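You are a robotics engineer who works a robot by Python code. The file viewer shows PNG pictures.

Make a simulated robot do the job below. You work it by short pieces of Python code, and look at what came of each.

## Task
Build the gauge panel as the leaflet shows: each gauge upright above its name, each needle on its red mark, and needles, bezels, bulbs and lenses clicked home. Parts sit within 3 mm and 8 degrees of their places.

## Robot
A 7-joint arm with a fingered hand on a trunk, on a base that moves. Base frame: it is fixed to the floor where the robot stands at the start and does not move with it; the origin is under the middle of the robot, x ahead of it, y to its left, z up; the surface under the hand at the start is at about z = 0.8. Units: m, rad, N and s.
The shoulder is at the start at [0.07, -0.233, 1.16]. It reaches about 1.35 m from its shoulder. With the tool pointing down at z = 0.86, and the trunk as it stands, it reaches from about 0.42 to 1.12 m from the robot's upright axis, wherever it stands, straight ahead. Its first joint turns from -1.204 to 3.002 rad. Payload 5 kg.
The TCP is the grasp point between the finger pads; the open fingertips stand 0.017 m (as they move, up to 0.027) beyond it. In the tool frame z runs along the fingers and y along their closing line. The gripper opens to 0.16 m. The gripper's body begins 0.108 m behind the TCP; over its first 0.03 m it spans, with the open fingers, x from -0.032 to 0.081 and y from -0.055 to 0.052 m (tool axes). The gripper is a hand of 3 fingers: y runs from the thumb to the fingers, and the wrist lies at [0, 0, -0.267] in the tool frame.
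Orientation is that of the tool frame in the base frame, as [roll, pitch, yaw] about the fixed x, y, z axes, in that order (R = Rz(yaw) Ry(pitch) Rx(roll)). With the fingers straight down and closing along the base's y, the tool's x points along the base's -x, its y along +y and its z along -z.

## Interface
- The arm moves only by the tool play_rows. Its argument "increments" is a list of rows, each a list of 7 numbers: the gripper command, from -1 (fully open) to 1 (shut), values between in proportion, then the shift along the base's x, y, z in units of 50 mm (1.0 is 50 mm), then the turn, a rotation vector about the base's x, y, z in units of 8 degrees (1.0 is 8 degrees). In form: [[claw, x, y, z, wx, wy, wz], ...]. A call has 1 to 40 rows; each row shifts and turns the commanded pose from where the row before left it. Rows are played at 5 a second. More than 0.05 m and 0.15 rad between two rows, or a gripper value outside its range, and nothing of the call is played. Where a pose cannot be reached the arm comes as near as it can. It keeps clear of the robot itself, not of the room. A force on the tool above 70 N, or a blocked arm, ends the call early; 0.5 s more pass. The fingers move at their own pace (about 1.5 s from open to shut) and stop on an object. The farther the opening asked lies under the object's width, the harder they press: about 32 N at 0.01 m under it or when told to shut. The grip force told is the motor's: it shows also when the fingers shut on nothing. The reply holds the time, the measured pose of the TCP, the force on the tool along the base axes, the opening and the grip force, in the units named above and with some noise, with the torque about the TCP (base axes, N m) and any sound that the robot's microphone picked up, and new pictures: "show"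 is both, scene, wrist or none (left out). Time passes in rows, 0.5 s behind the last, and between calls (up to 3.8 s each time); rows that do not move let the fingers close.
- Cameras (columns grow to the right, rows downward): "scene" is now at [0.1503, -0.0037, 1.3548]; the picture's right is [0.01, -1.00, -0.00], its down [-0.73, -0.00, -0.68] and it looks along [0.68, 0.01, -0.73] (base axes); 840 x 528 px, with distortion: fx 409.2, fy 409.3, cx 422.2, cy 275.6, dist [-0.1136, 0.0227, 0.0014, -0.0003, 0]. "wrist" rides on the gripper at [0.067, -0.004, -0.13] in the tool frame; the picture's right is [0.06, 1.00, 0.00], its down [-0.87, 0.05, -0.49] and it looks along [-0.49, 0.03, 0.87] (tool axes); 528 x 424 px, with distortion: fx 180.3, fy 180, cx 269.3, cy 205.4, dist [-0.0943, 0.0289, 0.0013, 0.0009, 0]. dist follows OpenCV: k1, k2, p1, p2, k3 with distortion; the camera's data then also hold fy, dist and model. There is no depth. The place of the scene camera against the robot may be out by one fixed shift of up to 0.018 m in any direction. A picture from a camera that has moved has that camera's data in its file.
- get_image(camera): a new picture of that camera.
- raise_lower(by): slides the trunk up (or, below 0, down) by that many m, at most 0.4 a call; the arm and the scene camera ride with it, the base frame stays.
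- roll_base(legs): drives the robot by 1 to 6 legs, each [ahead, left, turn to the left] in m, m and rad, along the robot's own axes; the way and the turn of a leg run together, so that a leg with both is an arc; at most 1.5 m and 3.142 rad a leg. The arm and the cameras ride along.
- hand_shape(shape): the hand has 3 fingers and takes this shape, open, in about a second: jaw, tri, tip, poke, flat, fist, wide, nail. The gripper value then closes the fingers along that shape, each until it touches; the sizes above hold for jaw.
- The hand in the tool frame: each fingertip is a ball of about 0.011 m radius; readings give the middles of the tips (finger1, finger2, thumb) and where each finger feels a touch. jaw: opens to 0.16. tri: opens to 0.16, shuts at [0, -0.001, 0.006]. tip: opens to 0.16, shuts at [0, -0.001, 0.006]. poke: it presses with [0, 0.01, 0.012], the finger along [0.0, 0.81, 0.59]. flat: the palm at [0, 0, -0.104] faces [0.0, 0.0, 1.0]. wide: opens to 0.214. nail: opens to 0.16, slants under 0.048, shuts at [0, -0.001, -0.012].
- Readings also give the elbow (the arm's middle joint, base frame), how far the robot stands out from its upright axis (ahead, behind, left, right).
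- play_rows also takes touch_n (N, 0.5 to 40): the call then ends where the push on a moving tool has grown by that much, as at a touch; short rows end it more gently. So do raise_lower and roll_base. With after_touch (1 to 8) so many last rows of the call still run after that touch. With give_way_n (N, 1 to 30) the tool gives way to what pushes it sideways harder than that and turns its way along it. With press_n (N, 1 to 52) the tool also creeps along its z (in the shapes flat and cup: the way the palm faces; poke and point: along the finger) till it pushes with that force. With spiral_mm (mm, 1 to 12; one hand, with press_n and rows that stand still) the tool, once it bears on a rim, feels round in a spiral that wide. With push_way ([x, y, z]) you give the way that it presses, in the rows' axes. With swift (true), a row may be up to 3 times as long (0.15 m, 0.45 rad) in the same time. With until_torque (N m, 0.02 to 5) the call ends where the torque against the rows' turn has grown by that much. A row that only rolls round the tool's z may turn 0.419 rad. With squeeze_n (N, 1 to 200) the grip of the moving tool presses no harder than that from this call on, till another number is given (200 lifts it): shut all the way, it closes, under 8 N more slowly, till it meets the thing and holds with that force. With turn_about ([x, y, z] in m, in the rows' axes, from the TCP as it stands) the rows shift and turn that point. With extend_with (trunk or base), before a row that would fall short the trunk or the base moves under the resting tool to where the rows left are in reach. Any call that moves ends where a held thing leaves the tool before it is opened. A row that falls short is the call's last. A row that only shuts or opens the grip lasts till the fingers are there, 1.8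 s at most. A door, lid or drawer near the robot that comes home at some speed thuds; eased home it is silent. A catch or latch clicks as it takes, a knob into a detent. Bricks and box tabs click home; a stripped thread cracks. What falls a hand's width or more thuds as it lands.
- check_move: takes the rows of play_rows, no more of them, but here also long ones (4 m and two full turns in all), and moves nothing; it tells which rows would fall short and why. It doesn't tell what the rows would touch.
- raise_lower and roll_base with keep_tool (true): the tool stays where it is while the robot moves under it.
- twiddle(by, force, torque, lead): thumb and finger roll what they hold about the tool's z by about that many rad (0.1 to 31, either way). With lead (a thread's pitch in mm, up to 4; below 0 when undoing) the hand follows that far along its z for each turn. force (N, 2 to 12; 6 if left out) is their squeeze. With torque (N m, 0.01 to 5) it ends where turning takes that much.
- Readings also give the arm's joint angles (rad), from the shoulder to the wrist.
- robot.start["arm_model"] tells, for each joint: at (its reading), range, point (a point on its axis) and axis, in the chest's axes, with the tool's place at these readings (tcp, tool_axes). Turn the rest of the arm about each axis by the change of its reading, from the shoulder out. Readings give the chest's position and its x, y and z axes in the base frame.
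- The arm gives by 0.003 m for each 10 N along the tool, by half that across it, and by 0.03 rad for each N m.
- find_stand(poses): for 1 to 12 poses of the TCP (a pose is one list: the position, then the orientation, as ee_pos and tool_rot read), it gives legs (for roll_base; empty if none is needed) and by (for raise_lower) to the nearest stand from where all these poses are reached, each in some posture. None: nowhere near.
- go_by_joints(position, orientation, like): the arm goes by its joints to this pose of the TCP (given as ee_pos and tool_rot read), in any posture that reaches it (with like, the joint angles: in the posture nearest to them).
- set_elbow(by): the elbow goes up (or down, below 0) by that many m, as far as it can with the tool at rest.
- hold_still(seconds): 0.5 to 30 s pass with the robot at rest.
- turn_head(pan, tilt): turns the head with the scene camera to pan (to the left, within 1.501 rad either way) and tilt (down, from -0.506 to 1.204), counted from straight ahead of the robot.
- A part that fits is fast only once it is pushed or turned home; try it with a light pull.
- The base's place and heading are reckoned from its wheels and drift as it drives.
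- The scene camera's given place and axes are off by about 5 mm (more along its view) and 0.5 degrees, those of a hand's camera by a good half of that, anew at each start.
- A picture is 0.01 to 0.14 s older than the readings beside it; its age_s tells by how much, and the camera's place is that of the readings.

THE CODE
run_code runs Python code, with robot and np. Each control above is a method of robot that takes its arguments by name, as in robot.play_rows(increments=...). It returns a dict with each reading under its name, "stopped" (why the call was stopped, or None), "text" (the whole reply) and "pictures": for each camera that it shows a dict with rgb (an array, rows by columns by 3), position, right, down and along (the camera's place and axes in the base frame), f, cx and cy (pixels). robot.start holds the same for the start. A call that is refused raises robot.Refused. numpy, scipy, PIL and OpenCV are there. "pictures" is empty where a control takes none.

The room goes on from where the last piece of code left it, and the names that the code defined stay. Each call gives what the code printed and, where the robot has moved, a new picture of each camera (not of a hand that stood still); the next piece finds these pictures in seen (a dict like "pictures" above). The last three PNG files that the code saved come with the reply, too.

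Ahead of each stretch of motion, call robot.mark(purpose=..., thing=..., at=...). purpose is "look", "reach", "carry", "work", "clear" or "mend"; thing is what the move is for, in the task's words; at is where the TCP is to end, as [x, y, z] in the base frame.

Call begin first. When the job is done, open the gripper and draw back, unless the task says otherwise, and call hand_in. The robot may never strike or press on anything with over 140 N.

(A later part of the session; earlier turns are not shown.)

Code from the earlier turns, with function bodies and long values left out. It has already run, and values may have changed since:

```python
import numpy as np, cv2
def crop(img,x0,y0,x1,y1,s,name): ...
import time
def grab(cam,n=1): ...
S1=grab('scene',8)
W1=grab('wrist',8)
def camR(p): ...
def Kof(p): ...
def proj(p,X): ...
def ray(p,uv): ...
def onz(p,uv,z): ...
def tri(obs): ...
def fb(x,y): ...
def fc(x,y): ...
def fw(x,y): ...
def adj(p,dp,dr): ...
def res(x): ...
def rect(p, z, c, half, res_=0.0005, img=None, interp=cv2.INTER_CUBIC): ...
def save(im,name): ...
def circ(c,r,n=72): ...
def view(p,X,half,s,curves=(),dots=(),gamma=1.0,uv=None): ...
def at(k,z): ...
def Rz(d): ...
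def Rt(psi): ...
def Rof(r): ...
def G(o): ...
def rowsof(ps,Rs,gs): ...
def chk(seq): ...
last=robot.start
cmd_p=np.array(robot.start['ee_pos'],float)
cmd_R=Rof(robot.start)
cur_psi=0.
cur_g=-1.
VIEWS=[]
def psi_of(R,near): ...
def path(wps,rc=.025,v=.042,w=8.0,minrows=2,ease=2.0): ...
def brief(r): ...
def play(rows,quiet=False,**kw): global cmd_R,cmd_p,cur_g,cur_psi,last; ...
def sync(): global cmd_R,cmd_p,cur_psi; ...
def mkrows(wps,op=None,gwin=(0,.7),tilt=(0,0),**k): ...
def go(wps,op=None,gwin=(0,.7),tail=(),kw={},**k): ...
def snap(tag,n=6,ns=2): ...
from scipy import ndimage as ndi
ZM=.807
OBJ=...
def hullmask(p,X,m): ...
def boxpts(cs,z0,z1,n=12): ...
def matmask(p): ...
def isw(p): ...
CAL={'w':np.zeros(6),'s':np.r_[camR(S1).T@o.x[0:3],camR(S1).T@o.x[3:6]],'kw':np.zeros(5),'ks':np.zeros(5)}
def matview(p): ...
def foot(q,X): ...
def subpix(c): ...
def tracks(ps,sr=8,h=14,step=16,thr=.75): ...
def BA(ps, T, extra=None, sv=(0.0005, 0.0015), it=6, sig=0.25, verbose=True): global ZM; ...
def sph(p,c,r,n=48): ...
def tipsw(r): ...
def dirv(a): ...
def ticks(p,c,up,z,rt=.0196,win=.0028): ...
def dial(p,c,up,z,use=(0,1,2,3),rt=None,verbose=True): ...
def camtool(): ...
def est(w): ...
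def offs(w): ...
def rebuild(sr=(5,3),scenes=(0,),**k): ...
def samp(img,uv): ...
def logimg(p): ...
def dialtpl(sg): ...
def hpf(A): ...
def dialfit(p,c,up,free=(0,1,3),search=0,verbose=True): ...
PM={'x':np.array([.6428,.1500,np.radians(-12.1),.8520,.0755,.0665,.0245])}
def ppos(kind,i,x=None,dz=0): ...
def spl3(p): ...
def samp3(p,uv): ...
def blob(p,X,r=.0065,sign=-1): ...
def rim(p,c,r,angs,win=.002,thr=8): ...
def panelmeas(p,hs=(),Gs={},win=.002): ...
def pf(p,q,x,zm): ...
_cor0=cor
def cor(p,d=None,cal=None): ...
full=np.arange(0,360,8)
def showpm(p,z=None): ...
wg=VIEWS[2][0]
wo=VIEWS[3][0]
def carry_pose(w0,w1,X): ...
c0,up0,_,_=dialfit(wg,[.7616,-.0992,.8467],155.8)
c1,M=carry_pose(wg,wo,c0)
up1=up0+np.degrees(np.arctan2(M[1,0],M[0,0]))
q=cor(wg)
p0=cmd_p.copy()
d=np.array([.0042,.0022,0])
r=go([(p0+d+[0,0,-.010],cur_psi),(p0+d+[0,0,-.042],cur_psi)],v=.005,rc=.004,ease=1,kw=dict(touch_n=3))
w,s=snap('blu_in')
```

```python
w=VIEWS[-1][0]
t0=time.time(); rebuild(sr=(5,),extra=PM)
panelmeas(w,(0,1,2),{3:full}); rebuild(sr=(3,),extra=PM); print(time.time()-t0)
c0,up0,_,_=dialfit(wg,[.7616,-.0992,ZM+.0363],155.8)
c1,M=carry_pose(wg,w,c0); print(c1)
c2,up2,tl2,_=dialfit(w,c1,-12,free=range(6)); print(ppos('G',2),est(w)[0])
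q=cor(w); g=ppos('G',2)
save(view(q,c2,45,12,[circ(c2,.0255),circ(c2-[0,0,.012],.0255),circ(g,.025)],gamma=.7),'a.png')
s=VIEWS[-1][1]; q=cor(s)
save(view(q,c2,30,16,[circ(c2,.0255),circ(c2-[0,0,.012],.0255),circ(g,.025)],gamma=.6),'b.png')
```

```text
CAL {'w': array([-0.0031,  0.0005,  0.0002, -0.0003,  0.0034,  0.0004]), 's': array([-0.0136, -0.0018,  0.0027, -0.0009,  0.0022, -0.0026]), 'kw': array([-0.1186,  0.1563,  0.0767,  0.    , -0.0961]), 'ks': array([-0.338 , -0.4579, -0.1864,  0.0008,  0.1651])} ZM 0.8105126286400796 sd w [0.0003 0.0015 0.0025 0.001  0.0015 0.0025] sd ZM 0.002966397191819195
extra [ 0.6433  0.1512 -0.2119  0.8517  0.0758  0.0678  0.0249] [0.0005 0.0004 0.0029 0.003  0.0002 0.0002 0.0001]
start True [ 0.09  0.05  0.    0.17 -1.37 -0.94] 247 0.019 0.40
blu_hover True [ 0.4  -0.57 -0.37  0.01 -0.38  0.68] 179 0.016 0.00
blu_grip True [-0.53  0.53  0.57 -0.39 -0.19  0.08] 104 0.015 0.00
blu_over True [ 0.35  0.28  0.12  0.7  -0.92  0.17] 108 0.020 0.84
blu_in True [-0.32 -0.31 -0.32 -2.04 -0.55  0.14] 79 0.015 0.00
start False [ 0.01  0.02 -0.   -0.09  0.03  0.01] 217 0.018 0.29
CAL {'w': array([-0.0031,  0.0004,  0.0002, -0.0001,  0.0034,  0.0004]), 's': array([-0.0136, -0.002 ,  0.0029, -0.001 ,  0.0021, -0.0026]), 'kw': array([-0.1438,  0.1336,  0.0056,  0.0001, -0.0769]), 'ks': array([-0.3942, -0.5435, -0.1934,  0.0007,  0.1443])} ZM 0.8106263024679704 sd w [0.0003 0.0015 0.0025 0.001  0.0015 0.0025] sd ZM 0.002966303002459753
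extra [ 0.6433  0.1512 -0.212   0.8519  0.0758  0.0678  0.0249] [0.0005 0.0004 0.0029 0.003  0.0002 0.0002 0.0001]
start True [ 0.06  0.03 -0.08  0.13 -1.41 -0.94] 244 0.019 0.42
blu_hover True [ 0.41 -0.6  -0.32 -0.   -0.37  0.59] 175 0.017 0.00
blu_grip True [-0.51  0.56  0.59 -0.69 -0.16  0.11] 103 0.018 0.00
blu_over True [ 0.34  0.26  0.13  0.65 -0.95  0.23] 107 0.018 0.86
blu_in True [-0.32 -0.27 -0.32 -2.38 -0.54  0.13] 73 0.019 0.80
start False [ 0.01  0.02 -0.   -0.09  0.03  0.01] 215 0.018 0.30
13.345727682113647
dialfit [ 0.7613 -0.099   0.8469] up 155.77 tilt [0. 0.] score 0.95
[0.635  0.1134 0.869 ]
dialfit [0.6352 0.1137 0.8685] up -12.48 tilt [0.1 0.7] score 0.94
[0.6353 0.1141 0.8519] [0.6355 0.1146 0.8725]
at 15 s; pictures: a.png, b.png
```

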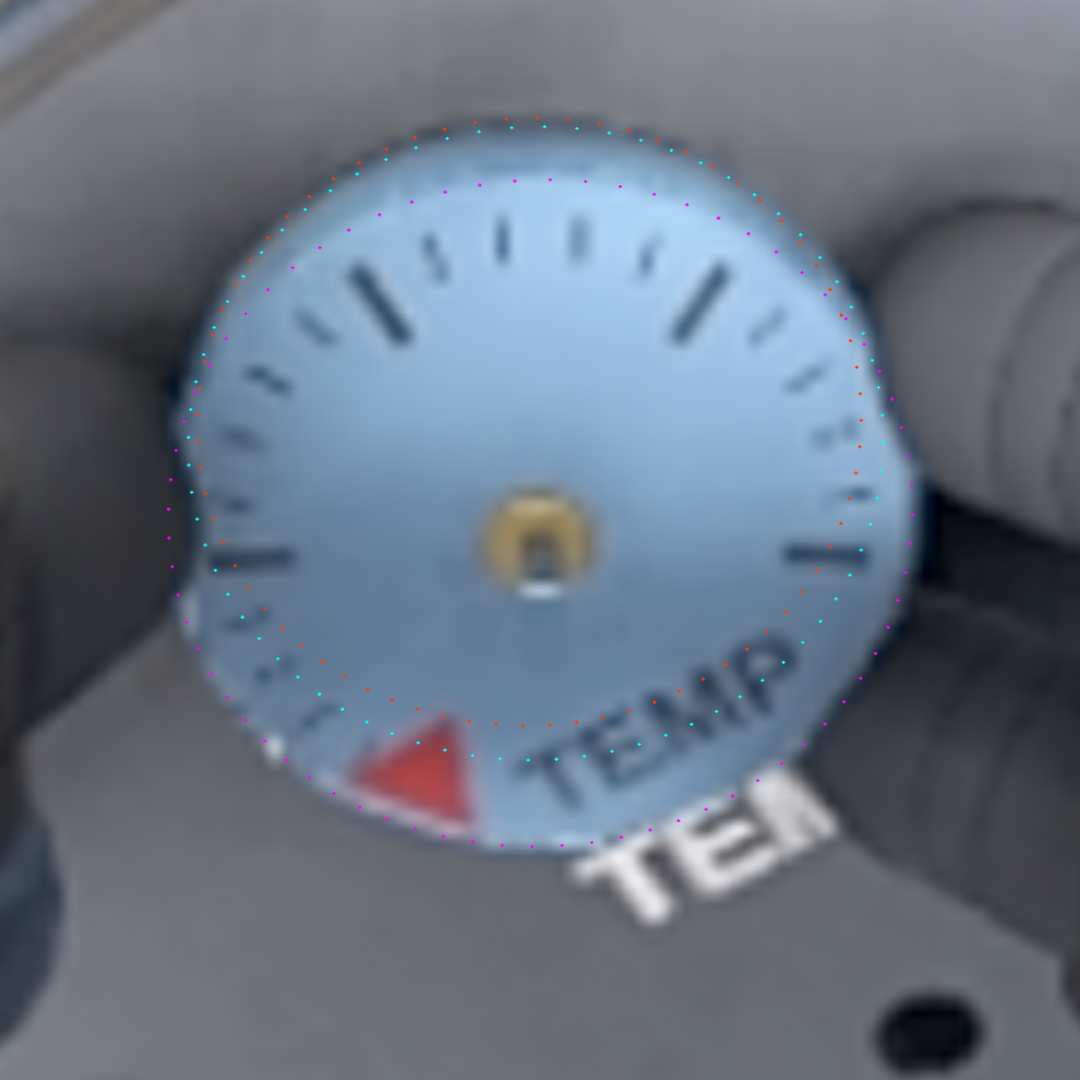

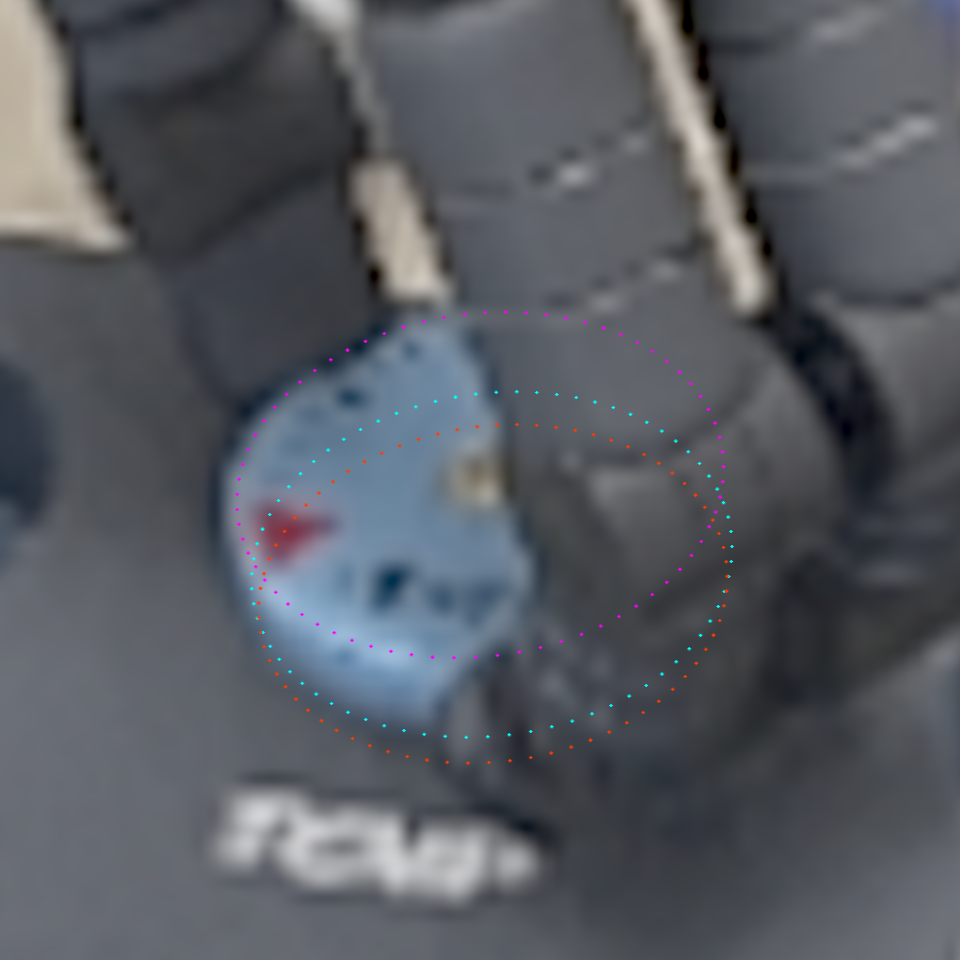

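```python
g=ppos('G',3); ims=[]
for p in (VIEWS[4][0],VIEWS[3][0]):
    q=cor(p); ims.append(view(q,g,36,9,[circ(g,.025),circ(g-[0,0,.020],.025),circ(g-[0,0,.025],.025)],gamma=.7))
save(np.hstack(ims),'a.png')
print(tipsw(last), np.array(last['ee_pos'])+np.array(last['touch'])@Rof(last).T)
q=cor(w); P_,R_=est(w); tp=P_+np.array(last['fingertips'])@R_.T
save(np.hstack([view(q,t,24,9,[sph(q,t,.011)],gamma=.5) for t in tp]),'b.png')
```

```text
[[0.6232 0.084  0.866 ]
 [0.602  0.1063 0.8656]
 [0.6604 0.1375 0.867 ]] [[0.6252 0.0889 0.8632]
 [0.6103 0.1069 0.8658]
 [0.6545 0.1309 0.8663]]
at 15 s; pictures: a.png, b.png
```

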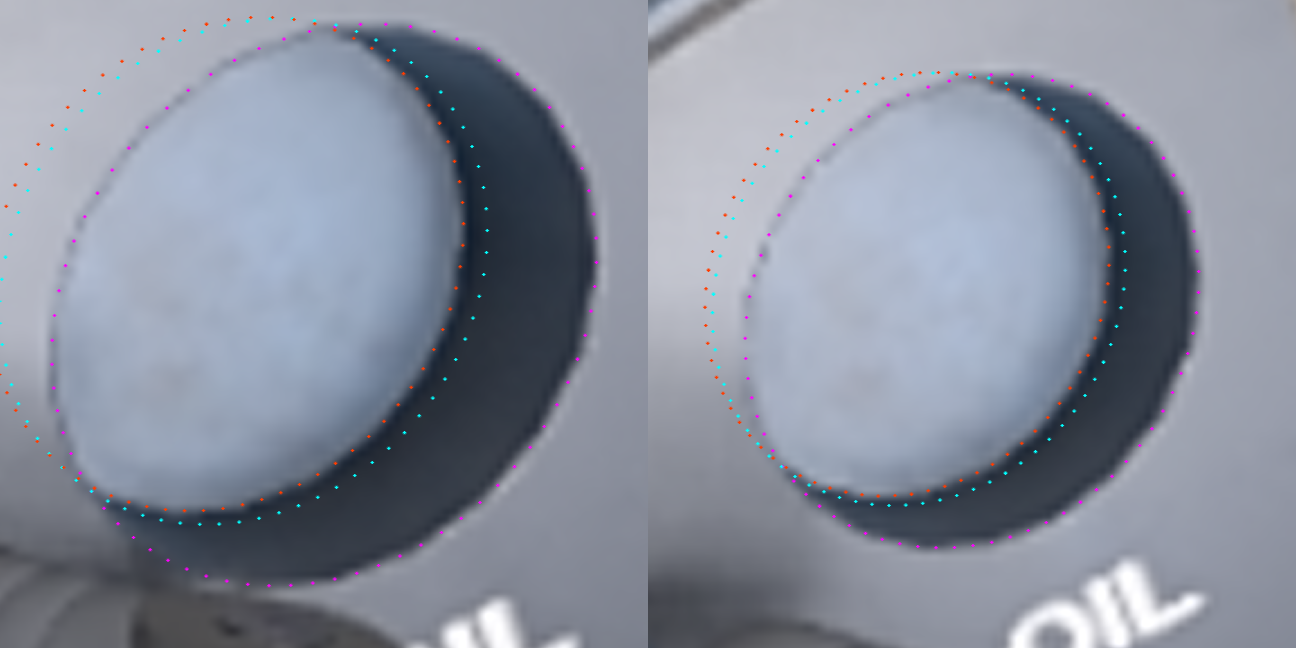

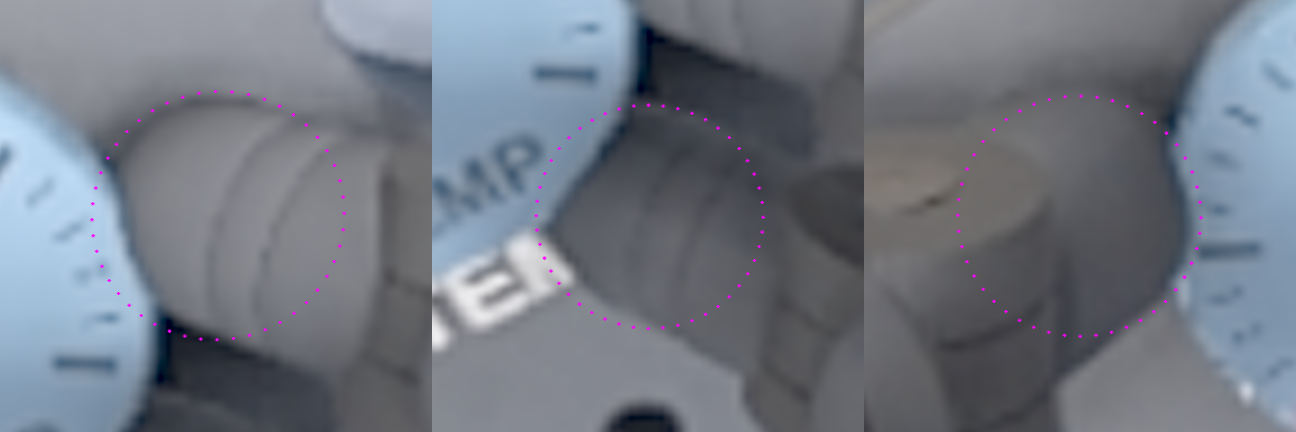

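```python
ZF=ZM+.0363
for p in (VIEWS[3][0],VIEWS[4][0]):
    cw,upw,_,_=dialfit(p,[.7685,.1465,ZF],148,search=4); cw,upw,_,_=dialfit(p,cw,upw,search=1)
def resync(w):
    global cmd_p,cmd_R,cur_psi
    cmd_p,cmd_R=est(w); cur_psi=psi_of(cmd_R,cur_psi)
def opener(o):
    global cur_g
    cur_g=G(o); return [[cur_g,0,0,0,0,0,0]]
resync(w)
robot.mark(purpose='clear',thing='TEMP gauge',at=[.635,.114,.90])
r=play(opener(.060))
robot.mark(purpose='reach',thing='VOLTS gauge',at=[cw[0],cw[1],.853])
r=go([((cmd_p[0],cmd_p[1],.915),cur_psi),((cw[0]-.02,cw[1]-.004,.915),125),((cw[0],cw[1],.893),125)],op=.070,gwin=(.3,.8),rc=.018,v=.035)
w,s=snap('wht_hover'); crop(w['rgb'],0,0,528,424,2.5,'a.png')
```

```text
dialfit [0.7678 0.1446 0.8469] up 148.91 tilt [0. 0.] score 0.87
dialfit [0.7678 0.1446 0.8469] up 148.91 tilt [0. 0.] score 0.87
dialfit [0.7679 0.1445 0.8469] up 148.95 tilt [0. 0.] score 0.87
dialfit [0.7679 0.1445 0.8469] up 148.95 tilt [0. 0.] score 0.87
t 16.4 pos [0.6359 0.1157 0.8717] err mm [ 0.4  1.1 -0.8] psi 131.99 tilt [0.36 0.37] F [0.0, -0.3, 0.8] M [-0.04, 0.02, -0.02] gap 0.0614 ff 0.0 stop None
    mean force: [0.12, 0.41, 0.57] | fingertips: [[0.0156, 0.0432, 0.0057], [-0.0153, 0.0404, 0.0066], [0.0, -0.042, 0.0044]] | touch: [[0.0213, 0.0434, 0.0177], -, -] | joint angles: [2.243, 0.031, -2.234, 1.943, -0.754, 0.422, -0.443] | joints allow a turn about the tool's z of: [3.491, -2.618]
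t 18.5 pos [0.7673 0.1481 0.8927] err mm [-0.6  3.6 -0.3] psi 125.40 tilt [-0.21 -0.11] F [0.6, -0.3, 0.1] M [-0.02, -0.01, -0.01] gap 0.0697 ff 0.0 stop None
    fingertips: [[0.0151, 0.0452, 0.0061], [-0.0152, 0.0454, 0.0057], [-0.0004, -0.0465, 0.0046]] | joint angles: [2.164, -0.038, -2.251, 1.592, -0.86, 0.574, -0.557] | joints allow a turn about the tool's z of: [3.665, -2.618]
at 18 s; pictures: scene, wrist, a.png
```

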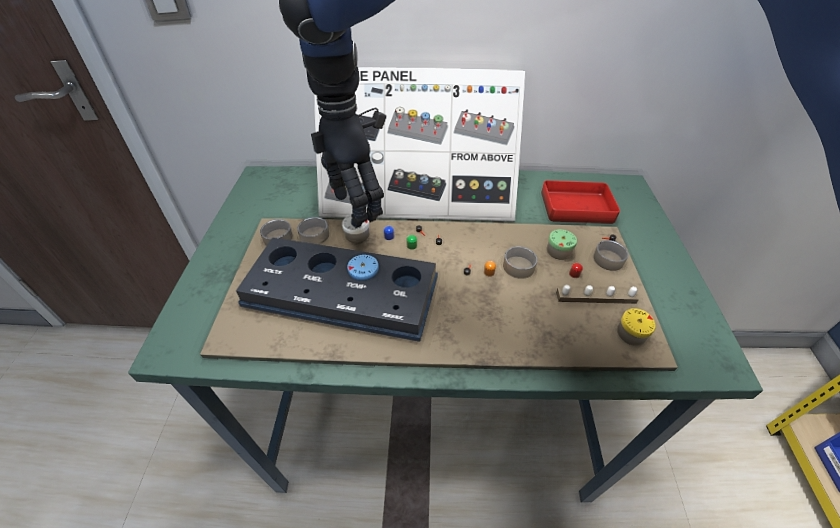

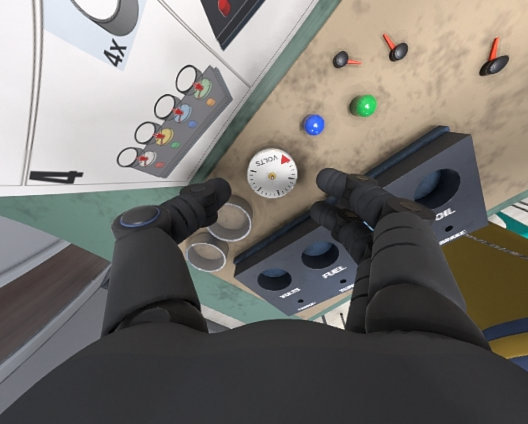

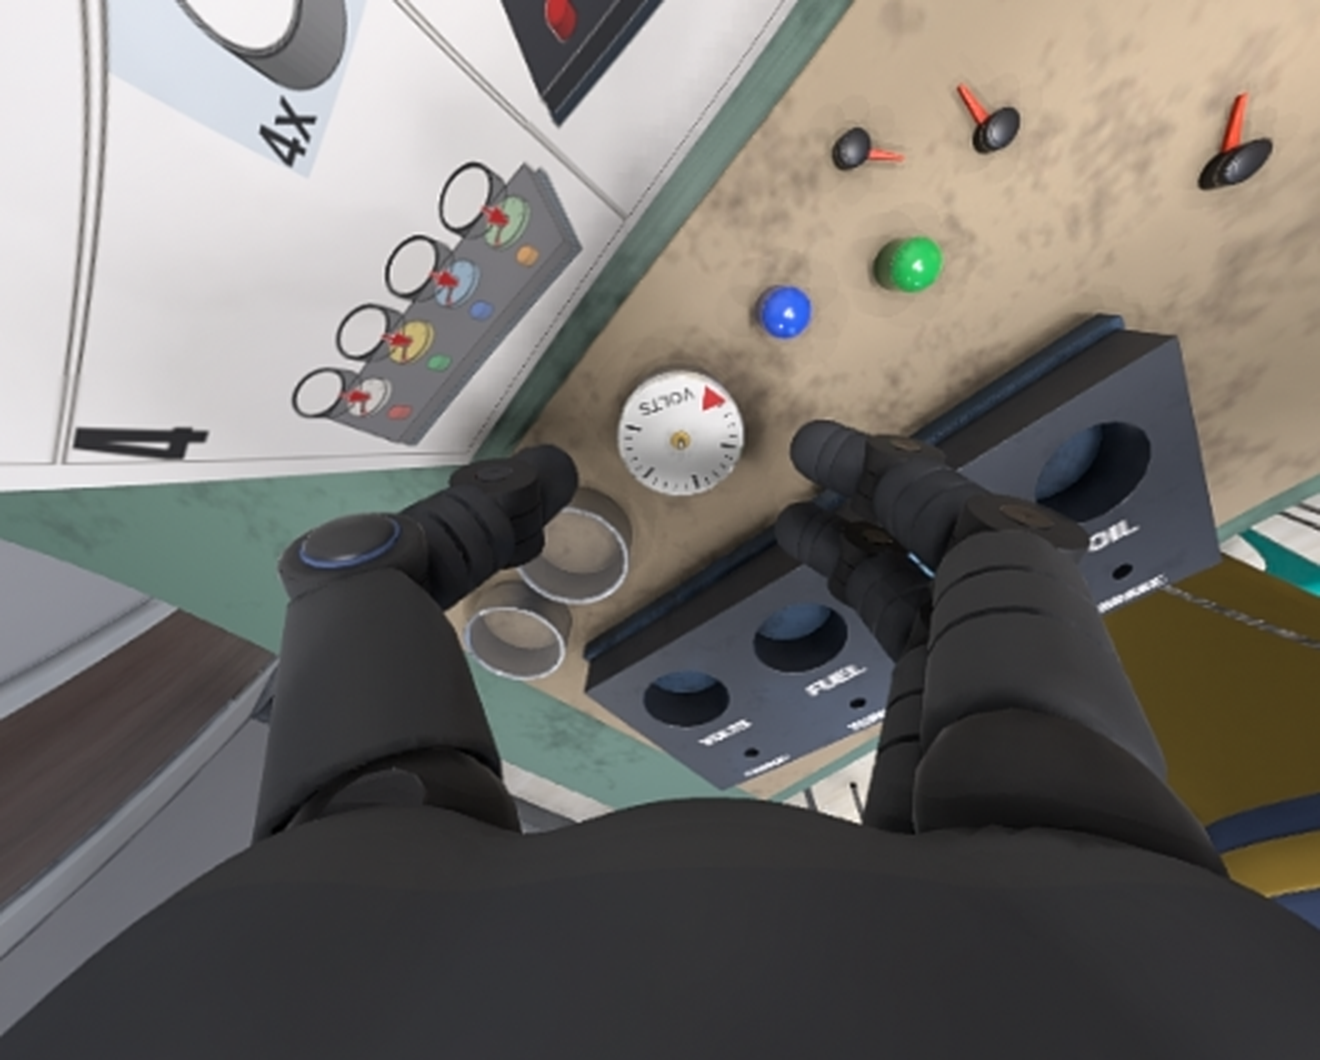

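```python
def handmask(p):
    m=np.ones(p['rgb'].shape[:2],np.uint8)
    if not isw(p): return m
    q=cor(p); P_,R_=est(p); tp=np.array(p['r']['fingertips'])
    for t in tp:
        s_=np.sign(t[1]) if abs(t[1])>.004 else 1
        ch=[(t,.013),(t+[0,s_*.018,-.028],.017),(np.array([t[0],s_*(.036+.55*abs(t[1])),-.052]),.019),(np.array([t[0],s_*.045,-.10]),.018)]
        for (a,ra),(b,rb) in zip(ch[:-1],ch[1:]):
            for u in np.linspace(0,1,6): hullmask(q,sph(q,P_+R_@(a+(b-a)*u),ra+(rb-ra)*u,20),m)
    m[312:]=0
    if p.get('held'):
        r_,z0,z1=p['held']; hullmask(q,np.vstack([P_+circ((0,0,z),r_,24)@R_.T for z in (z0,z1)]),m)
    return m
FILL={'G':{2},'h':set()}; ONPANEL={}
def autopanel(p,win=.0015):
    q=cor(p); m=handmask(p); H,W=m.shape
    for i in FILL['G']: hullmask(q,np.vstack([circ(ppos('G',i),.031,24),circ(ppos('G',i,dz=ONPANEL.get(('G',i),.013)),.031,24)]),m)
    for i in FILL['h']: hullmask(q,np.vstack([circ(ppos('h',i),.012,24),circ(ppos('h',i,dz=.03),.012,24)]),m)
    def vis(X):
        X=np.atleast_2d(X); c=(X-q['position'])@camR(q)
        if (c[:,2]<.02).any() or (np.hypot(c[:,0],c[:,1])>2*c[:,2]).any(): return False
        u=np.round(proj(q,X)).astype(int); return bool((u>3).all() and (u[:,0]<W-4).all() and (u[:,1]<H-4).all() and m[u[:,1],u[:,0]].all())
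    hs=[i for i in range(4) if i not in FILL['h'] and vis(circ(ppos('h',i),.008,12))]
    Gs={i:[a for a in np.arange(0,360,8) if vis(ppos('G',i)+np.outer([.022,.028],dirv(a))) and dirv(a)@(ppos('G',i)-q['position'])>-.005 and foot(q,ppos('G',i))<2.2] for i in range(4) if i not in FILL['G']}
    p['pmask']=m
    return panelmeas(p,hs,Gs,win)
def pf2(p,q,x,zm):
    r=pf(p,q,x,zm)
    return np.r_[r,np.repeat((x[3]-.8543)/.001,4)] if p is S1 else r
PM['f']=pf2
w=VIEWS[-1][0]
rebuild(sr=(5,),extra=PM,it=4); autopanel(w); rebuild(sr=(3,),extra=PM,it=4)
ZF=ZM+.0363
cw,upw,_,_=dialfit(w,[.7678,.1446,ZF],149,search=1); dialfit(w,cw,upw,free=(0,1,2,3)); dialfit(VIEWS[3][0],cw,upw)
s=VIEWS[-1][1]
dialfit(s,ppos('G',2,dz=.011),-12,search=2); print(ppos('G',2),est(w)[0],offs(w))
im=w['rgb'].copy(); im[w['pmask']==0]=im[w['pmask']==0]//2+np.array([90,0,0],np.uint8); crop(im,0,0,528,424,2,'a.png')
q=cor(s); c=ppos('G',2,dz=.011); save(view(q,c,26,16,[circ(c,.0255),circ(c-[0,0,.011],.0255)],gamma=.7),'b.png')
```

```text
CAL {'w': array([-0.0029,  0.0015, -0.0019, -0.001 ,  0.0049, -0.0021]), 's': array([-0.0122, -0.0036,  0.0016, -0.0007,  0.0003, -0.0045]), 'kw': array([-0.0573,  0.1613,  0.1046, -0.0001, -0.0488]), 'ks': array([-0.4738, -0.473 , -0.3171,  0.0006,  0.1464])} ZM 0.8129573761100755 sd w [0.0003 0.0004 0.0006 0.0009 0.0013 0.0022] sd ZM 0.0005070082945099951
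extra [ 0.6429  0.1511 -0.2092  0.8542  0.0757  0.0678  0.0249] [0.0004 0.0004 0.0025 0.0005 0.0001 0.0001 0.0001]
start True [ 0.28 -0.07 -0.06 -0.01 -1.49 -1.19] 245 0.018 0.42
blu_hover True [ 0.34 -0.45 -0.35  0.14 -0.57  0.67] 180 0.016 0.00
blu_grip True [-0.53  0.6   0.59 -0.17 -0.31  0.09] 99 0.016 0.00
blu_over True [ 0.21  0.49  0.15  0.85 -1.38 -0.01] 106 0.021 0.78
blu_in True [-0.47  0.   -0.32 -2.21 -0.98 -0.07] 75 0.017 0.78
wht_hover True [ 0.16 -0.6   0.07  0.34  0.75  0.88] 37 0.032 0.00
start False [ 0.01  0.02  0.   -0.09  0.02  0.09] 216 0.018 0.29
CAL {'w': array([-0.0029,  0.0015, -0.0019, -0.0008,  0.005 , -0.0026]), 's': array([-0.0119, -0.0036,  0.0017, -0.0008,  0.0005, -0.0048]), 'kw': array([-0.0837,  0.1042,  0.062 , -0.0001, -0.0462]), 'ks': array([-0.402 , -0.2536, -0.3097,  0.0006,  0.1079])} ZM 0.8129366280262325 sd w [0.0003 0.0004 0.0006 0.0009 0.0013 0.0022] sd ZM 0.0005042400073904141
extra [ 0.6428  0.151  -0.2086  0.8542  0.0757  0.0678  0.0249] [0.0004 0.0004 0.0025 0.0005 0.0001 0.0001 0.0001]
start True [ 0.25 -0.1  -0.13 -0.19 -1.7  -1.16] 244 0.019 0.41
blu_hover True [ 0.34 -0.47 -0.33  0.08 -0.7   0.56] 177 0.016 0.00
blu_grip True [-0.49  0.63  0.58 -0.33 -0.27  0.11] 103 0.019 0.00
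blu_over True [ 0.17  0.54  0.14  0.5  -1.53  0.14] 106 0.020 0.89
blu_in True [-0.48  0.03 -0.31 -2.51 -1.02  0.04] 73 0.021 0.76
wht_hover True [ 0.2  -0.65  0.13  0.51  0.76  0.74] 36 0.041 0.56
start False [ 0.01  0.02  0.   -0.1   0.02  0.09] 216 0.019 0.31
dialfit [0.7677 0.1449 0.8492] up 149.08 tilt [0. 0.] score 0.94
dialfit [0.7677 0.145  0.8491] up 149.08 tilt [0. 0.] score 0.94
dialfit [0.7674 0.1449 0.8492] up 149.09 tilt [0. 0.] score 0.87
dialfit [0.6344 0.1143 0.8652] up -14.70 tilt [0. 0.] score 0.83
[0.635  0.114  0.8542] [0.7665 0.1467 0.8926] (array([ 0.0013, -0.0022,  0.0004]), np.float64(-0.4038602754448135), array([-0.2302, -0.0306]))
at 18 s; pictures: a.png, b.png
```

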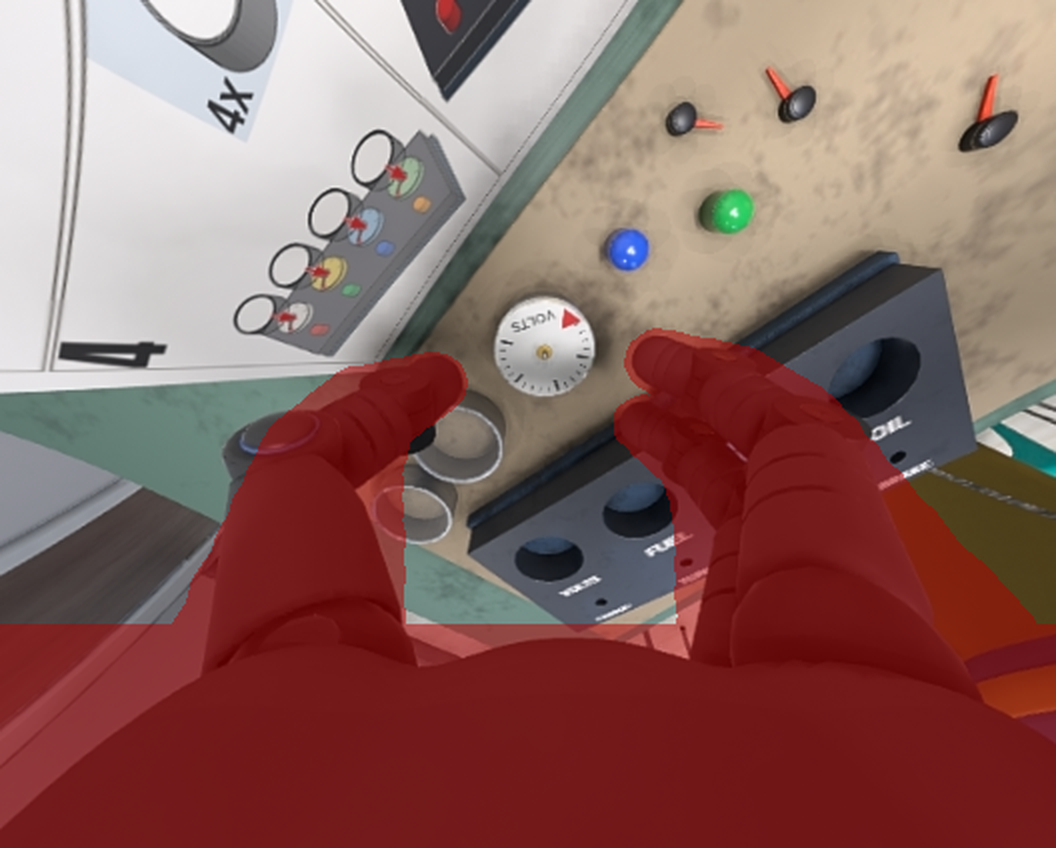

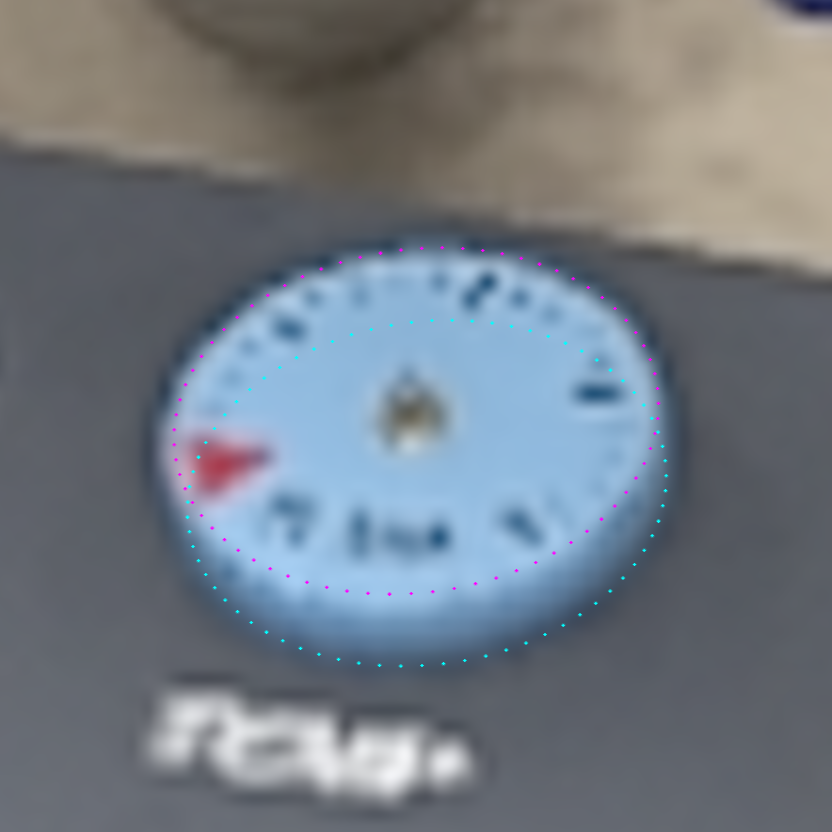

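```python
GH=(.030,.0,.04)
def pick_gauge(w,c,name,tag):
    resync(w); tgt=np.r_[c[:2],ZF+.0022]
    robot.mark(purpose='reach',thing=name,at=list(map(float,tgt)))
    go([(tgt+[0,0,.012],cur_psi),(tgt,cur_psi)],op=.063,v=.02,rc=.01,gwin=(0,.6))
    play([[1,0,0,0,0,0,0]],squeeze_n=11)
    w,s=snap(tag); w['held']=GH; return w
wg=pick_gauge(w,cw,'VOLTS gauge','wht_grip')
c0,up0,tl,sc=dialfit(wg,cw,upw,search=2); dialfit(wg,c0,up0,free=range(6))
assert sc>.8 and last['finger_force']>8 and .042<last['finger_gap']<.05
dpsi=np.degrees(PM['x'][2])-up0; g=ppos('G',0); print(dpsi,g)
robot.mark(purpose='carry',thing='VOLTS gauge',at=[float(g[0]),float(g[1]),.874])
r=go([((cmd_p[0],cmd_p[1],.88),cur_psi),((cmd_p[0]-.012,cmd_p[1]+.015,.922),cur_psi-25),((g[0]+.006,g[1]-.006,.922),cur_psi+dpsi+10),((g[0],g[1],.906),cur_psi+dpsi)],rc=.03,w=8.2)
OBJ.pop('wht')
w,s=snap('wht_over'); w['held']=GH; crop(w['rgb'],0,0,528,424,2.5,'a.png')
```

```text
t 19.7 pos [0.7706 0.1452 0.8529] err mm [2.9 0.3 1.5] psi 124.88 tilt [0.21 0.1 ] F [0.5, 0.2, 0.5] M [0.0, 0.0, 0.02] gap 0.0634 ff 0.0 stop None
    fingertips: [[0.015, 0.0421, 0.0067], [-0.0148, 0.0412, 0.0067], [-0.0002, -0.0437, 0.0043]] | joint angles: [2.114, -0.033, -2.264, 1.593, -0.845, 0.524, -0.552] | joints allow a turn about the tool's z of: [3.665, -2.618]
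t 21.0 pos [0.7703 0.1455 0.8528] err mm [2.6 0.6 1.4] psi 124.88 tilt [0.21 0.1 ] F [0.4, 0.3, -0.2] M [0.0, 0.02, 0.01] gap 0.0466 ff 10.6 stop None
    mean force: [0.21, -0.17, 0.34] | fingertips: [[0.0149, 0.0295, 0.0061], [-0.0149, 0.0324, 0.006], [-0.0005, -0.0372, 0.0046]] | touch: [[0.0107, 0.0221, 0.0072], [-0.0106, 0.0243, 0.0064], [-0.0003, -0.0267, 0.0067]] | joint angles: [2.112, -0.033, -2.264, 1.593, -0.845, 0.522, -0.55] | joints allow a turn about the tool's z of: [3.665, -2.618]
dialfit [0.769  0.1469 0.8492] up 149.30 tilt [0. 0.] score 0.94
dialfit [0.7689 0.1468 0.8492] up 148.81 tilt [ 0.9 -0.8] score 0.94
-161.2586610137958 [0.6664 0.2621 0.8542]
t 26.0 pos [0.6694 0.2599 0.9053] err mm [ 3.  -2.2 -0.7] psi -36.07 tilt [-0.06  0.47] F [-0.5, -0.6, -1.2] M [-0.05, -0.04, -0.03] gap 0.0456 ff 10.8 stop None
    fingertips: [[0.0144, 0.028, 0.0066], [-0.0153, 0.0317, 0.0059], [-0.0001, -0.0357, 0.0042]] | touch: [[0.0108, 0.0219, 0.006], [-0.0124, 0.0246, 0.0056], [0.0006, -0.0267, 0.0065]] | joint angles: [1.979, -0.08, -1.85, 1.59, -1.25, 0.403, 2.309] | joints allow a turn about the tool's z of: [0.698, -3.665]
at 26 s; pictures: scene, wrist, a.png
```

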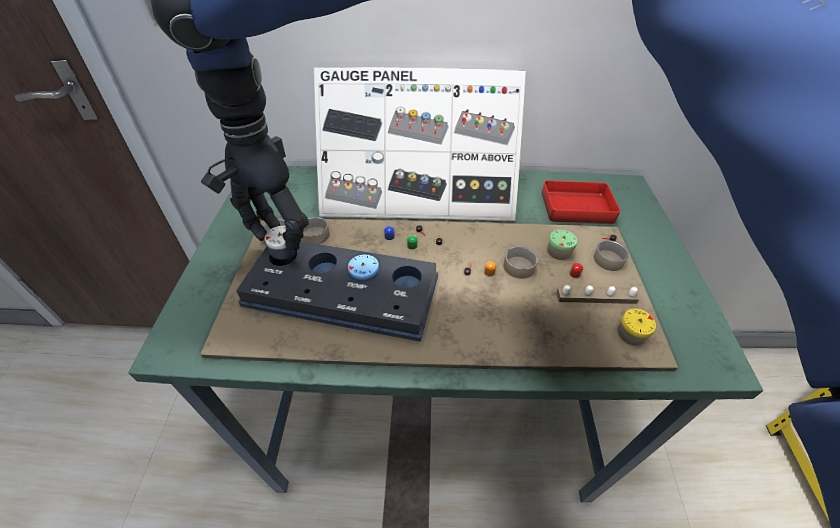

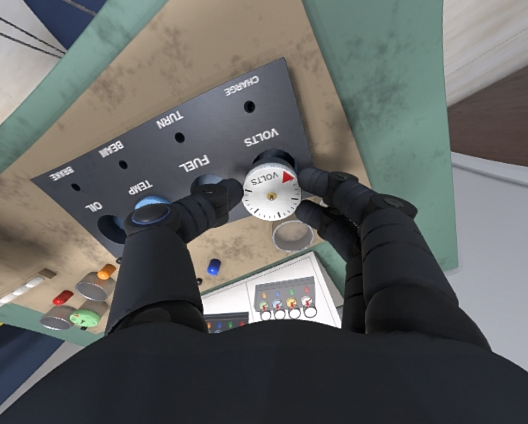

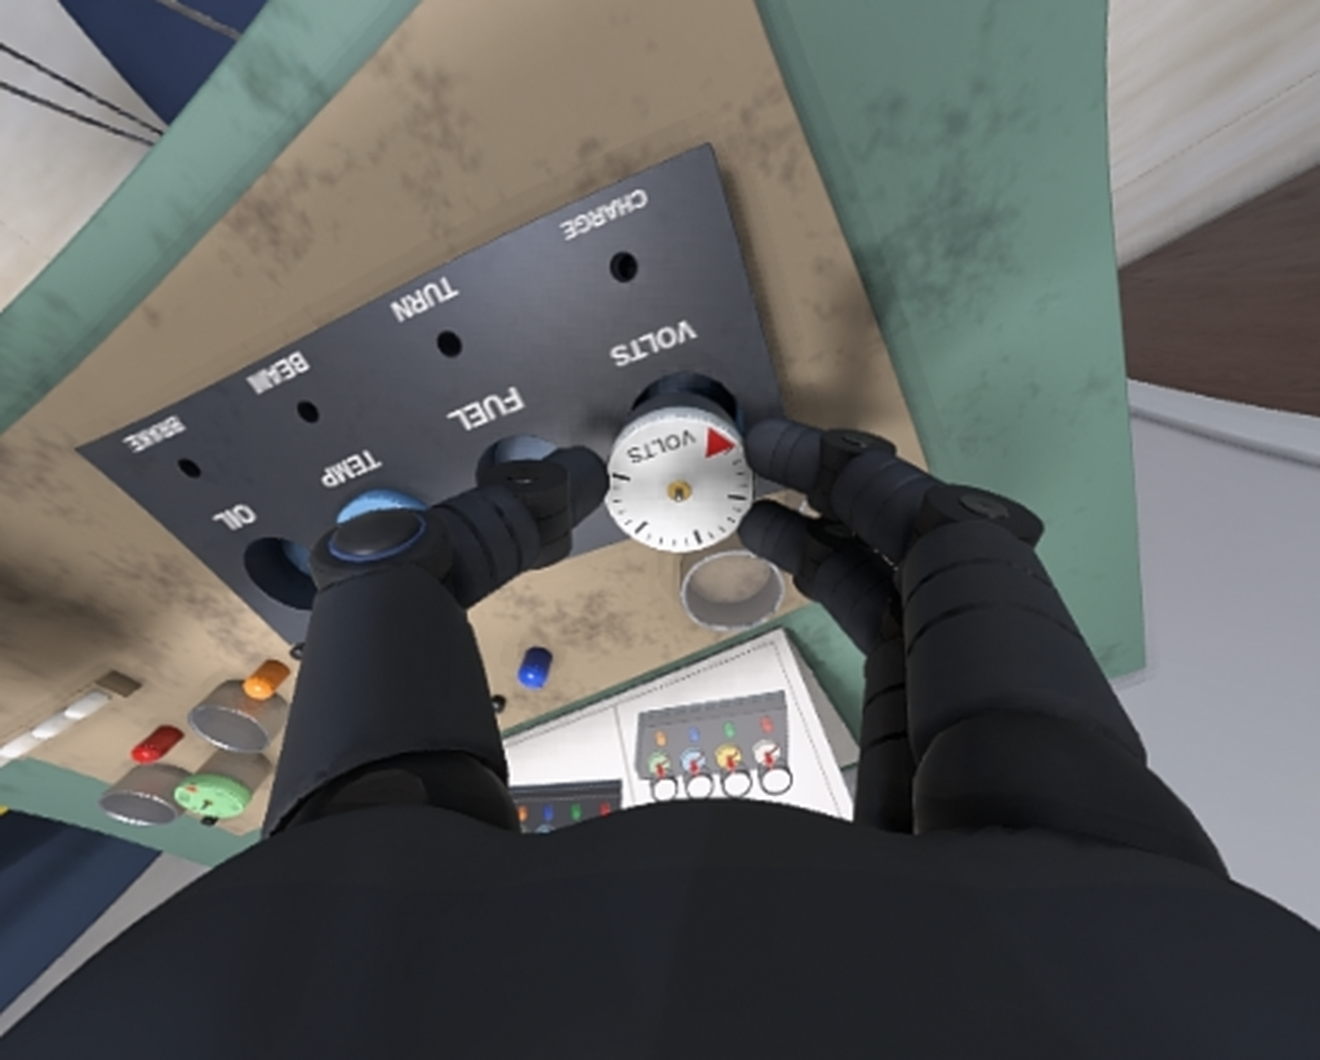

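```python
rebuild(sr=(5,),extra=PM,it=3); autopanel(w); autopanel(wg); rebuild(sr=(3,),extra=PM,it=3)
def held_gauge(wg,w,c,up,i):
    c0,up0,_,_=dialfit(wg,np.r_[c[:2],ZM+.0363],up,search=1)
    c1,M=carry_pose(wg,w,c0); up1=up0+np.degrees(np.arctan2(M[1,0],M[0,0])); up1=(up1+180)%360-180
    c2,up2,tl2,sc=dialfit(w,c1,up1,free=range(6)); print('rigid',c1,up1,M[:,2])
    c3,up3,tl3,sc=dialfit(w,c1,up1,free=(0,1,3,4,5))
    footc=(c2+c3)/2-.03*np.array([np.radians(tl3[1]),-np.radians(tl3[0]),1])*np.array([.5,.5,1])
    d=ppos('G',i)-footc; d[2]=0; print('shift mm',d*1e3,'turn',np.degrees(PM['x'][2])-up2,'tcp',est(w)[0],offs(w)); return d,np.degrees(PM['x'][2])-up2
d,da=held_gauge(wg,w,c0,up0,0)
save(showpm(w),'a.png')
```

```text
CAL {'w': array([-0.0033,  0.0017, -0.0026, -0.0009,  0.0041, -0.0003]), 's': array([-0.0139, -0.0037, -0.0012, -0.0012,  0.0008, -0.0029]), 'kw': array([-0.1048,  0.1511,  0.0815, -0.0002, -0.0218]), 'ks': array([-0.4014, -0.9227, -0.2577,  0.0005,  0.075 ])} ZM 0.812716955735387 sd w [0.0002 0.0004 0.0005 0.0008 0.0009 0.0013] sd ZM 0.0005006766293749795
extra [ 0.6431  0.1522 -0.2112  0.8542  0.076   0.0681  0.025 ] [0.0002 0.0002 0.0014 0.0005 0.0001 0.0001 0.    ]
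start True [-0.11  0.13  0.51  0.28 -1.46 -1.36] 245 0.019 0.42
blu_hover True [ 0.65 -0.25 -0.39  0.14 -0.99  0.54] 177 0.017 0.00
blu_grip True [-0.17  0.79  0.34 -0.11 -0.58 -0.13] 101 0.019 0.00
blu_over True [-0.03  0.91  0.07  1.13 -1.72 -0.05] 108 0.021 0.88
blu_in True [-0.65  0.4  -0.53 -1.84 -1.18 -0.15] 75 0.017 0.75
wht_hover True [ 0.56 -0.29  0.04  0.65  0.44  0.85] 37 0.039 0.54
wht_grip True [-0.   -0.93  0.22 -1.06 -0.01  0.46] 27 0.043 0.00
wht_over True [-0.25 -0.78 -0.17 -0.4  -0.18  0.02] 75 0.030 0.00
start False [ 0.    0.02  0.01 -0.07  0.04  0.05] 217 0.020 0.33
CAL {'w': array([-0.0032,  0.0019, -0.0025, -0.0004,  0.0037, -0.0002]), 's': array([-0.0142, -0.0037, -0.0015, -0.0015,  0.0011, -0.0029]), 'kw': array([-0.1481,  0.1624,  0.0789, -0.0001, -0.0591]), 'ks': array([-0.2451, -0.9897, -0.1559,  0.0006,  0.0995])} ZM 0.8127648562903989 sd w [0.0002 0.0003 0.0005 0.0007 0.0009 0.0013] sd ZM 0.0004989536957748273
extra [ 0.6431  0.1522 -0.2117  0.8542  0.076   0.0681  0.025 ] [0.0002 0.0002 0.0014 0.0005 0.0001 0.0001 0.    ]
start True [-0.01  0.14  0.54  0.4  -1.51 -1.2 ] 243 0.019 0.41
blu_hover True [ 0.68 -0.3  -0.44  0.14 -0.75  0.51] 177 0.017 0.00
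blu_grip True [-0.19  0.82  0.29 -0.35 -0.43 -0.06] 103 0.021 0.00
blu_over True [ 0.03  1.04  0.05  0.69 -1.41  0.05] 104 0.021 0.86
blu_in True [-0.59  0.5  -0.54 -2.31 -0.99 -0.07] 72 0.021 0.74
wht_hover True [ 0.62 -0.36  0.01  0.66  0.7   0.69] 40 0.040 0.54
wht_grip True [-0.2  -1.13  0.31 -0.77 -1.21  0.28] 24 0.029 0.85
wht_over True [-0.34 -0.74 -0.13 -0.51 -0.76 -0.01] 72 0.031 0.69
start False [ 0.    0.02  0.01 -0.08  0.04  0.04] 217 0.019 0.29
dialfit [0.769  0.1464 0.8491] up 149.17 tilt [0. 0.] score 0.93
dialfit [0.6692 0.2586 0.9023] up -12.80 tilt [-0.1  1.9] score 0.92
rigid [0.6692 0.2584 0.902 ] -11.788629723636944 [ 0.0066 -0.0038  1.    ]
dialfit [0.6694 0.2585 0.902 ] up -12.75 tilt [-0.1  1.7] score 0.92
shift mm [-1.8192  5.0214  0.    ] turn 0.668409576223322 tcp [0.6684 0.2604 0.9061] (array([-0.002 ,  0.0016, -0.0001]), np.float64(0.1754052910855748), array([-0.0631,  0.342 ]))
at 26 s; pictures: a.png
```

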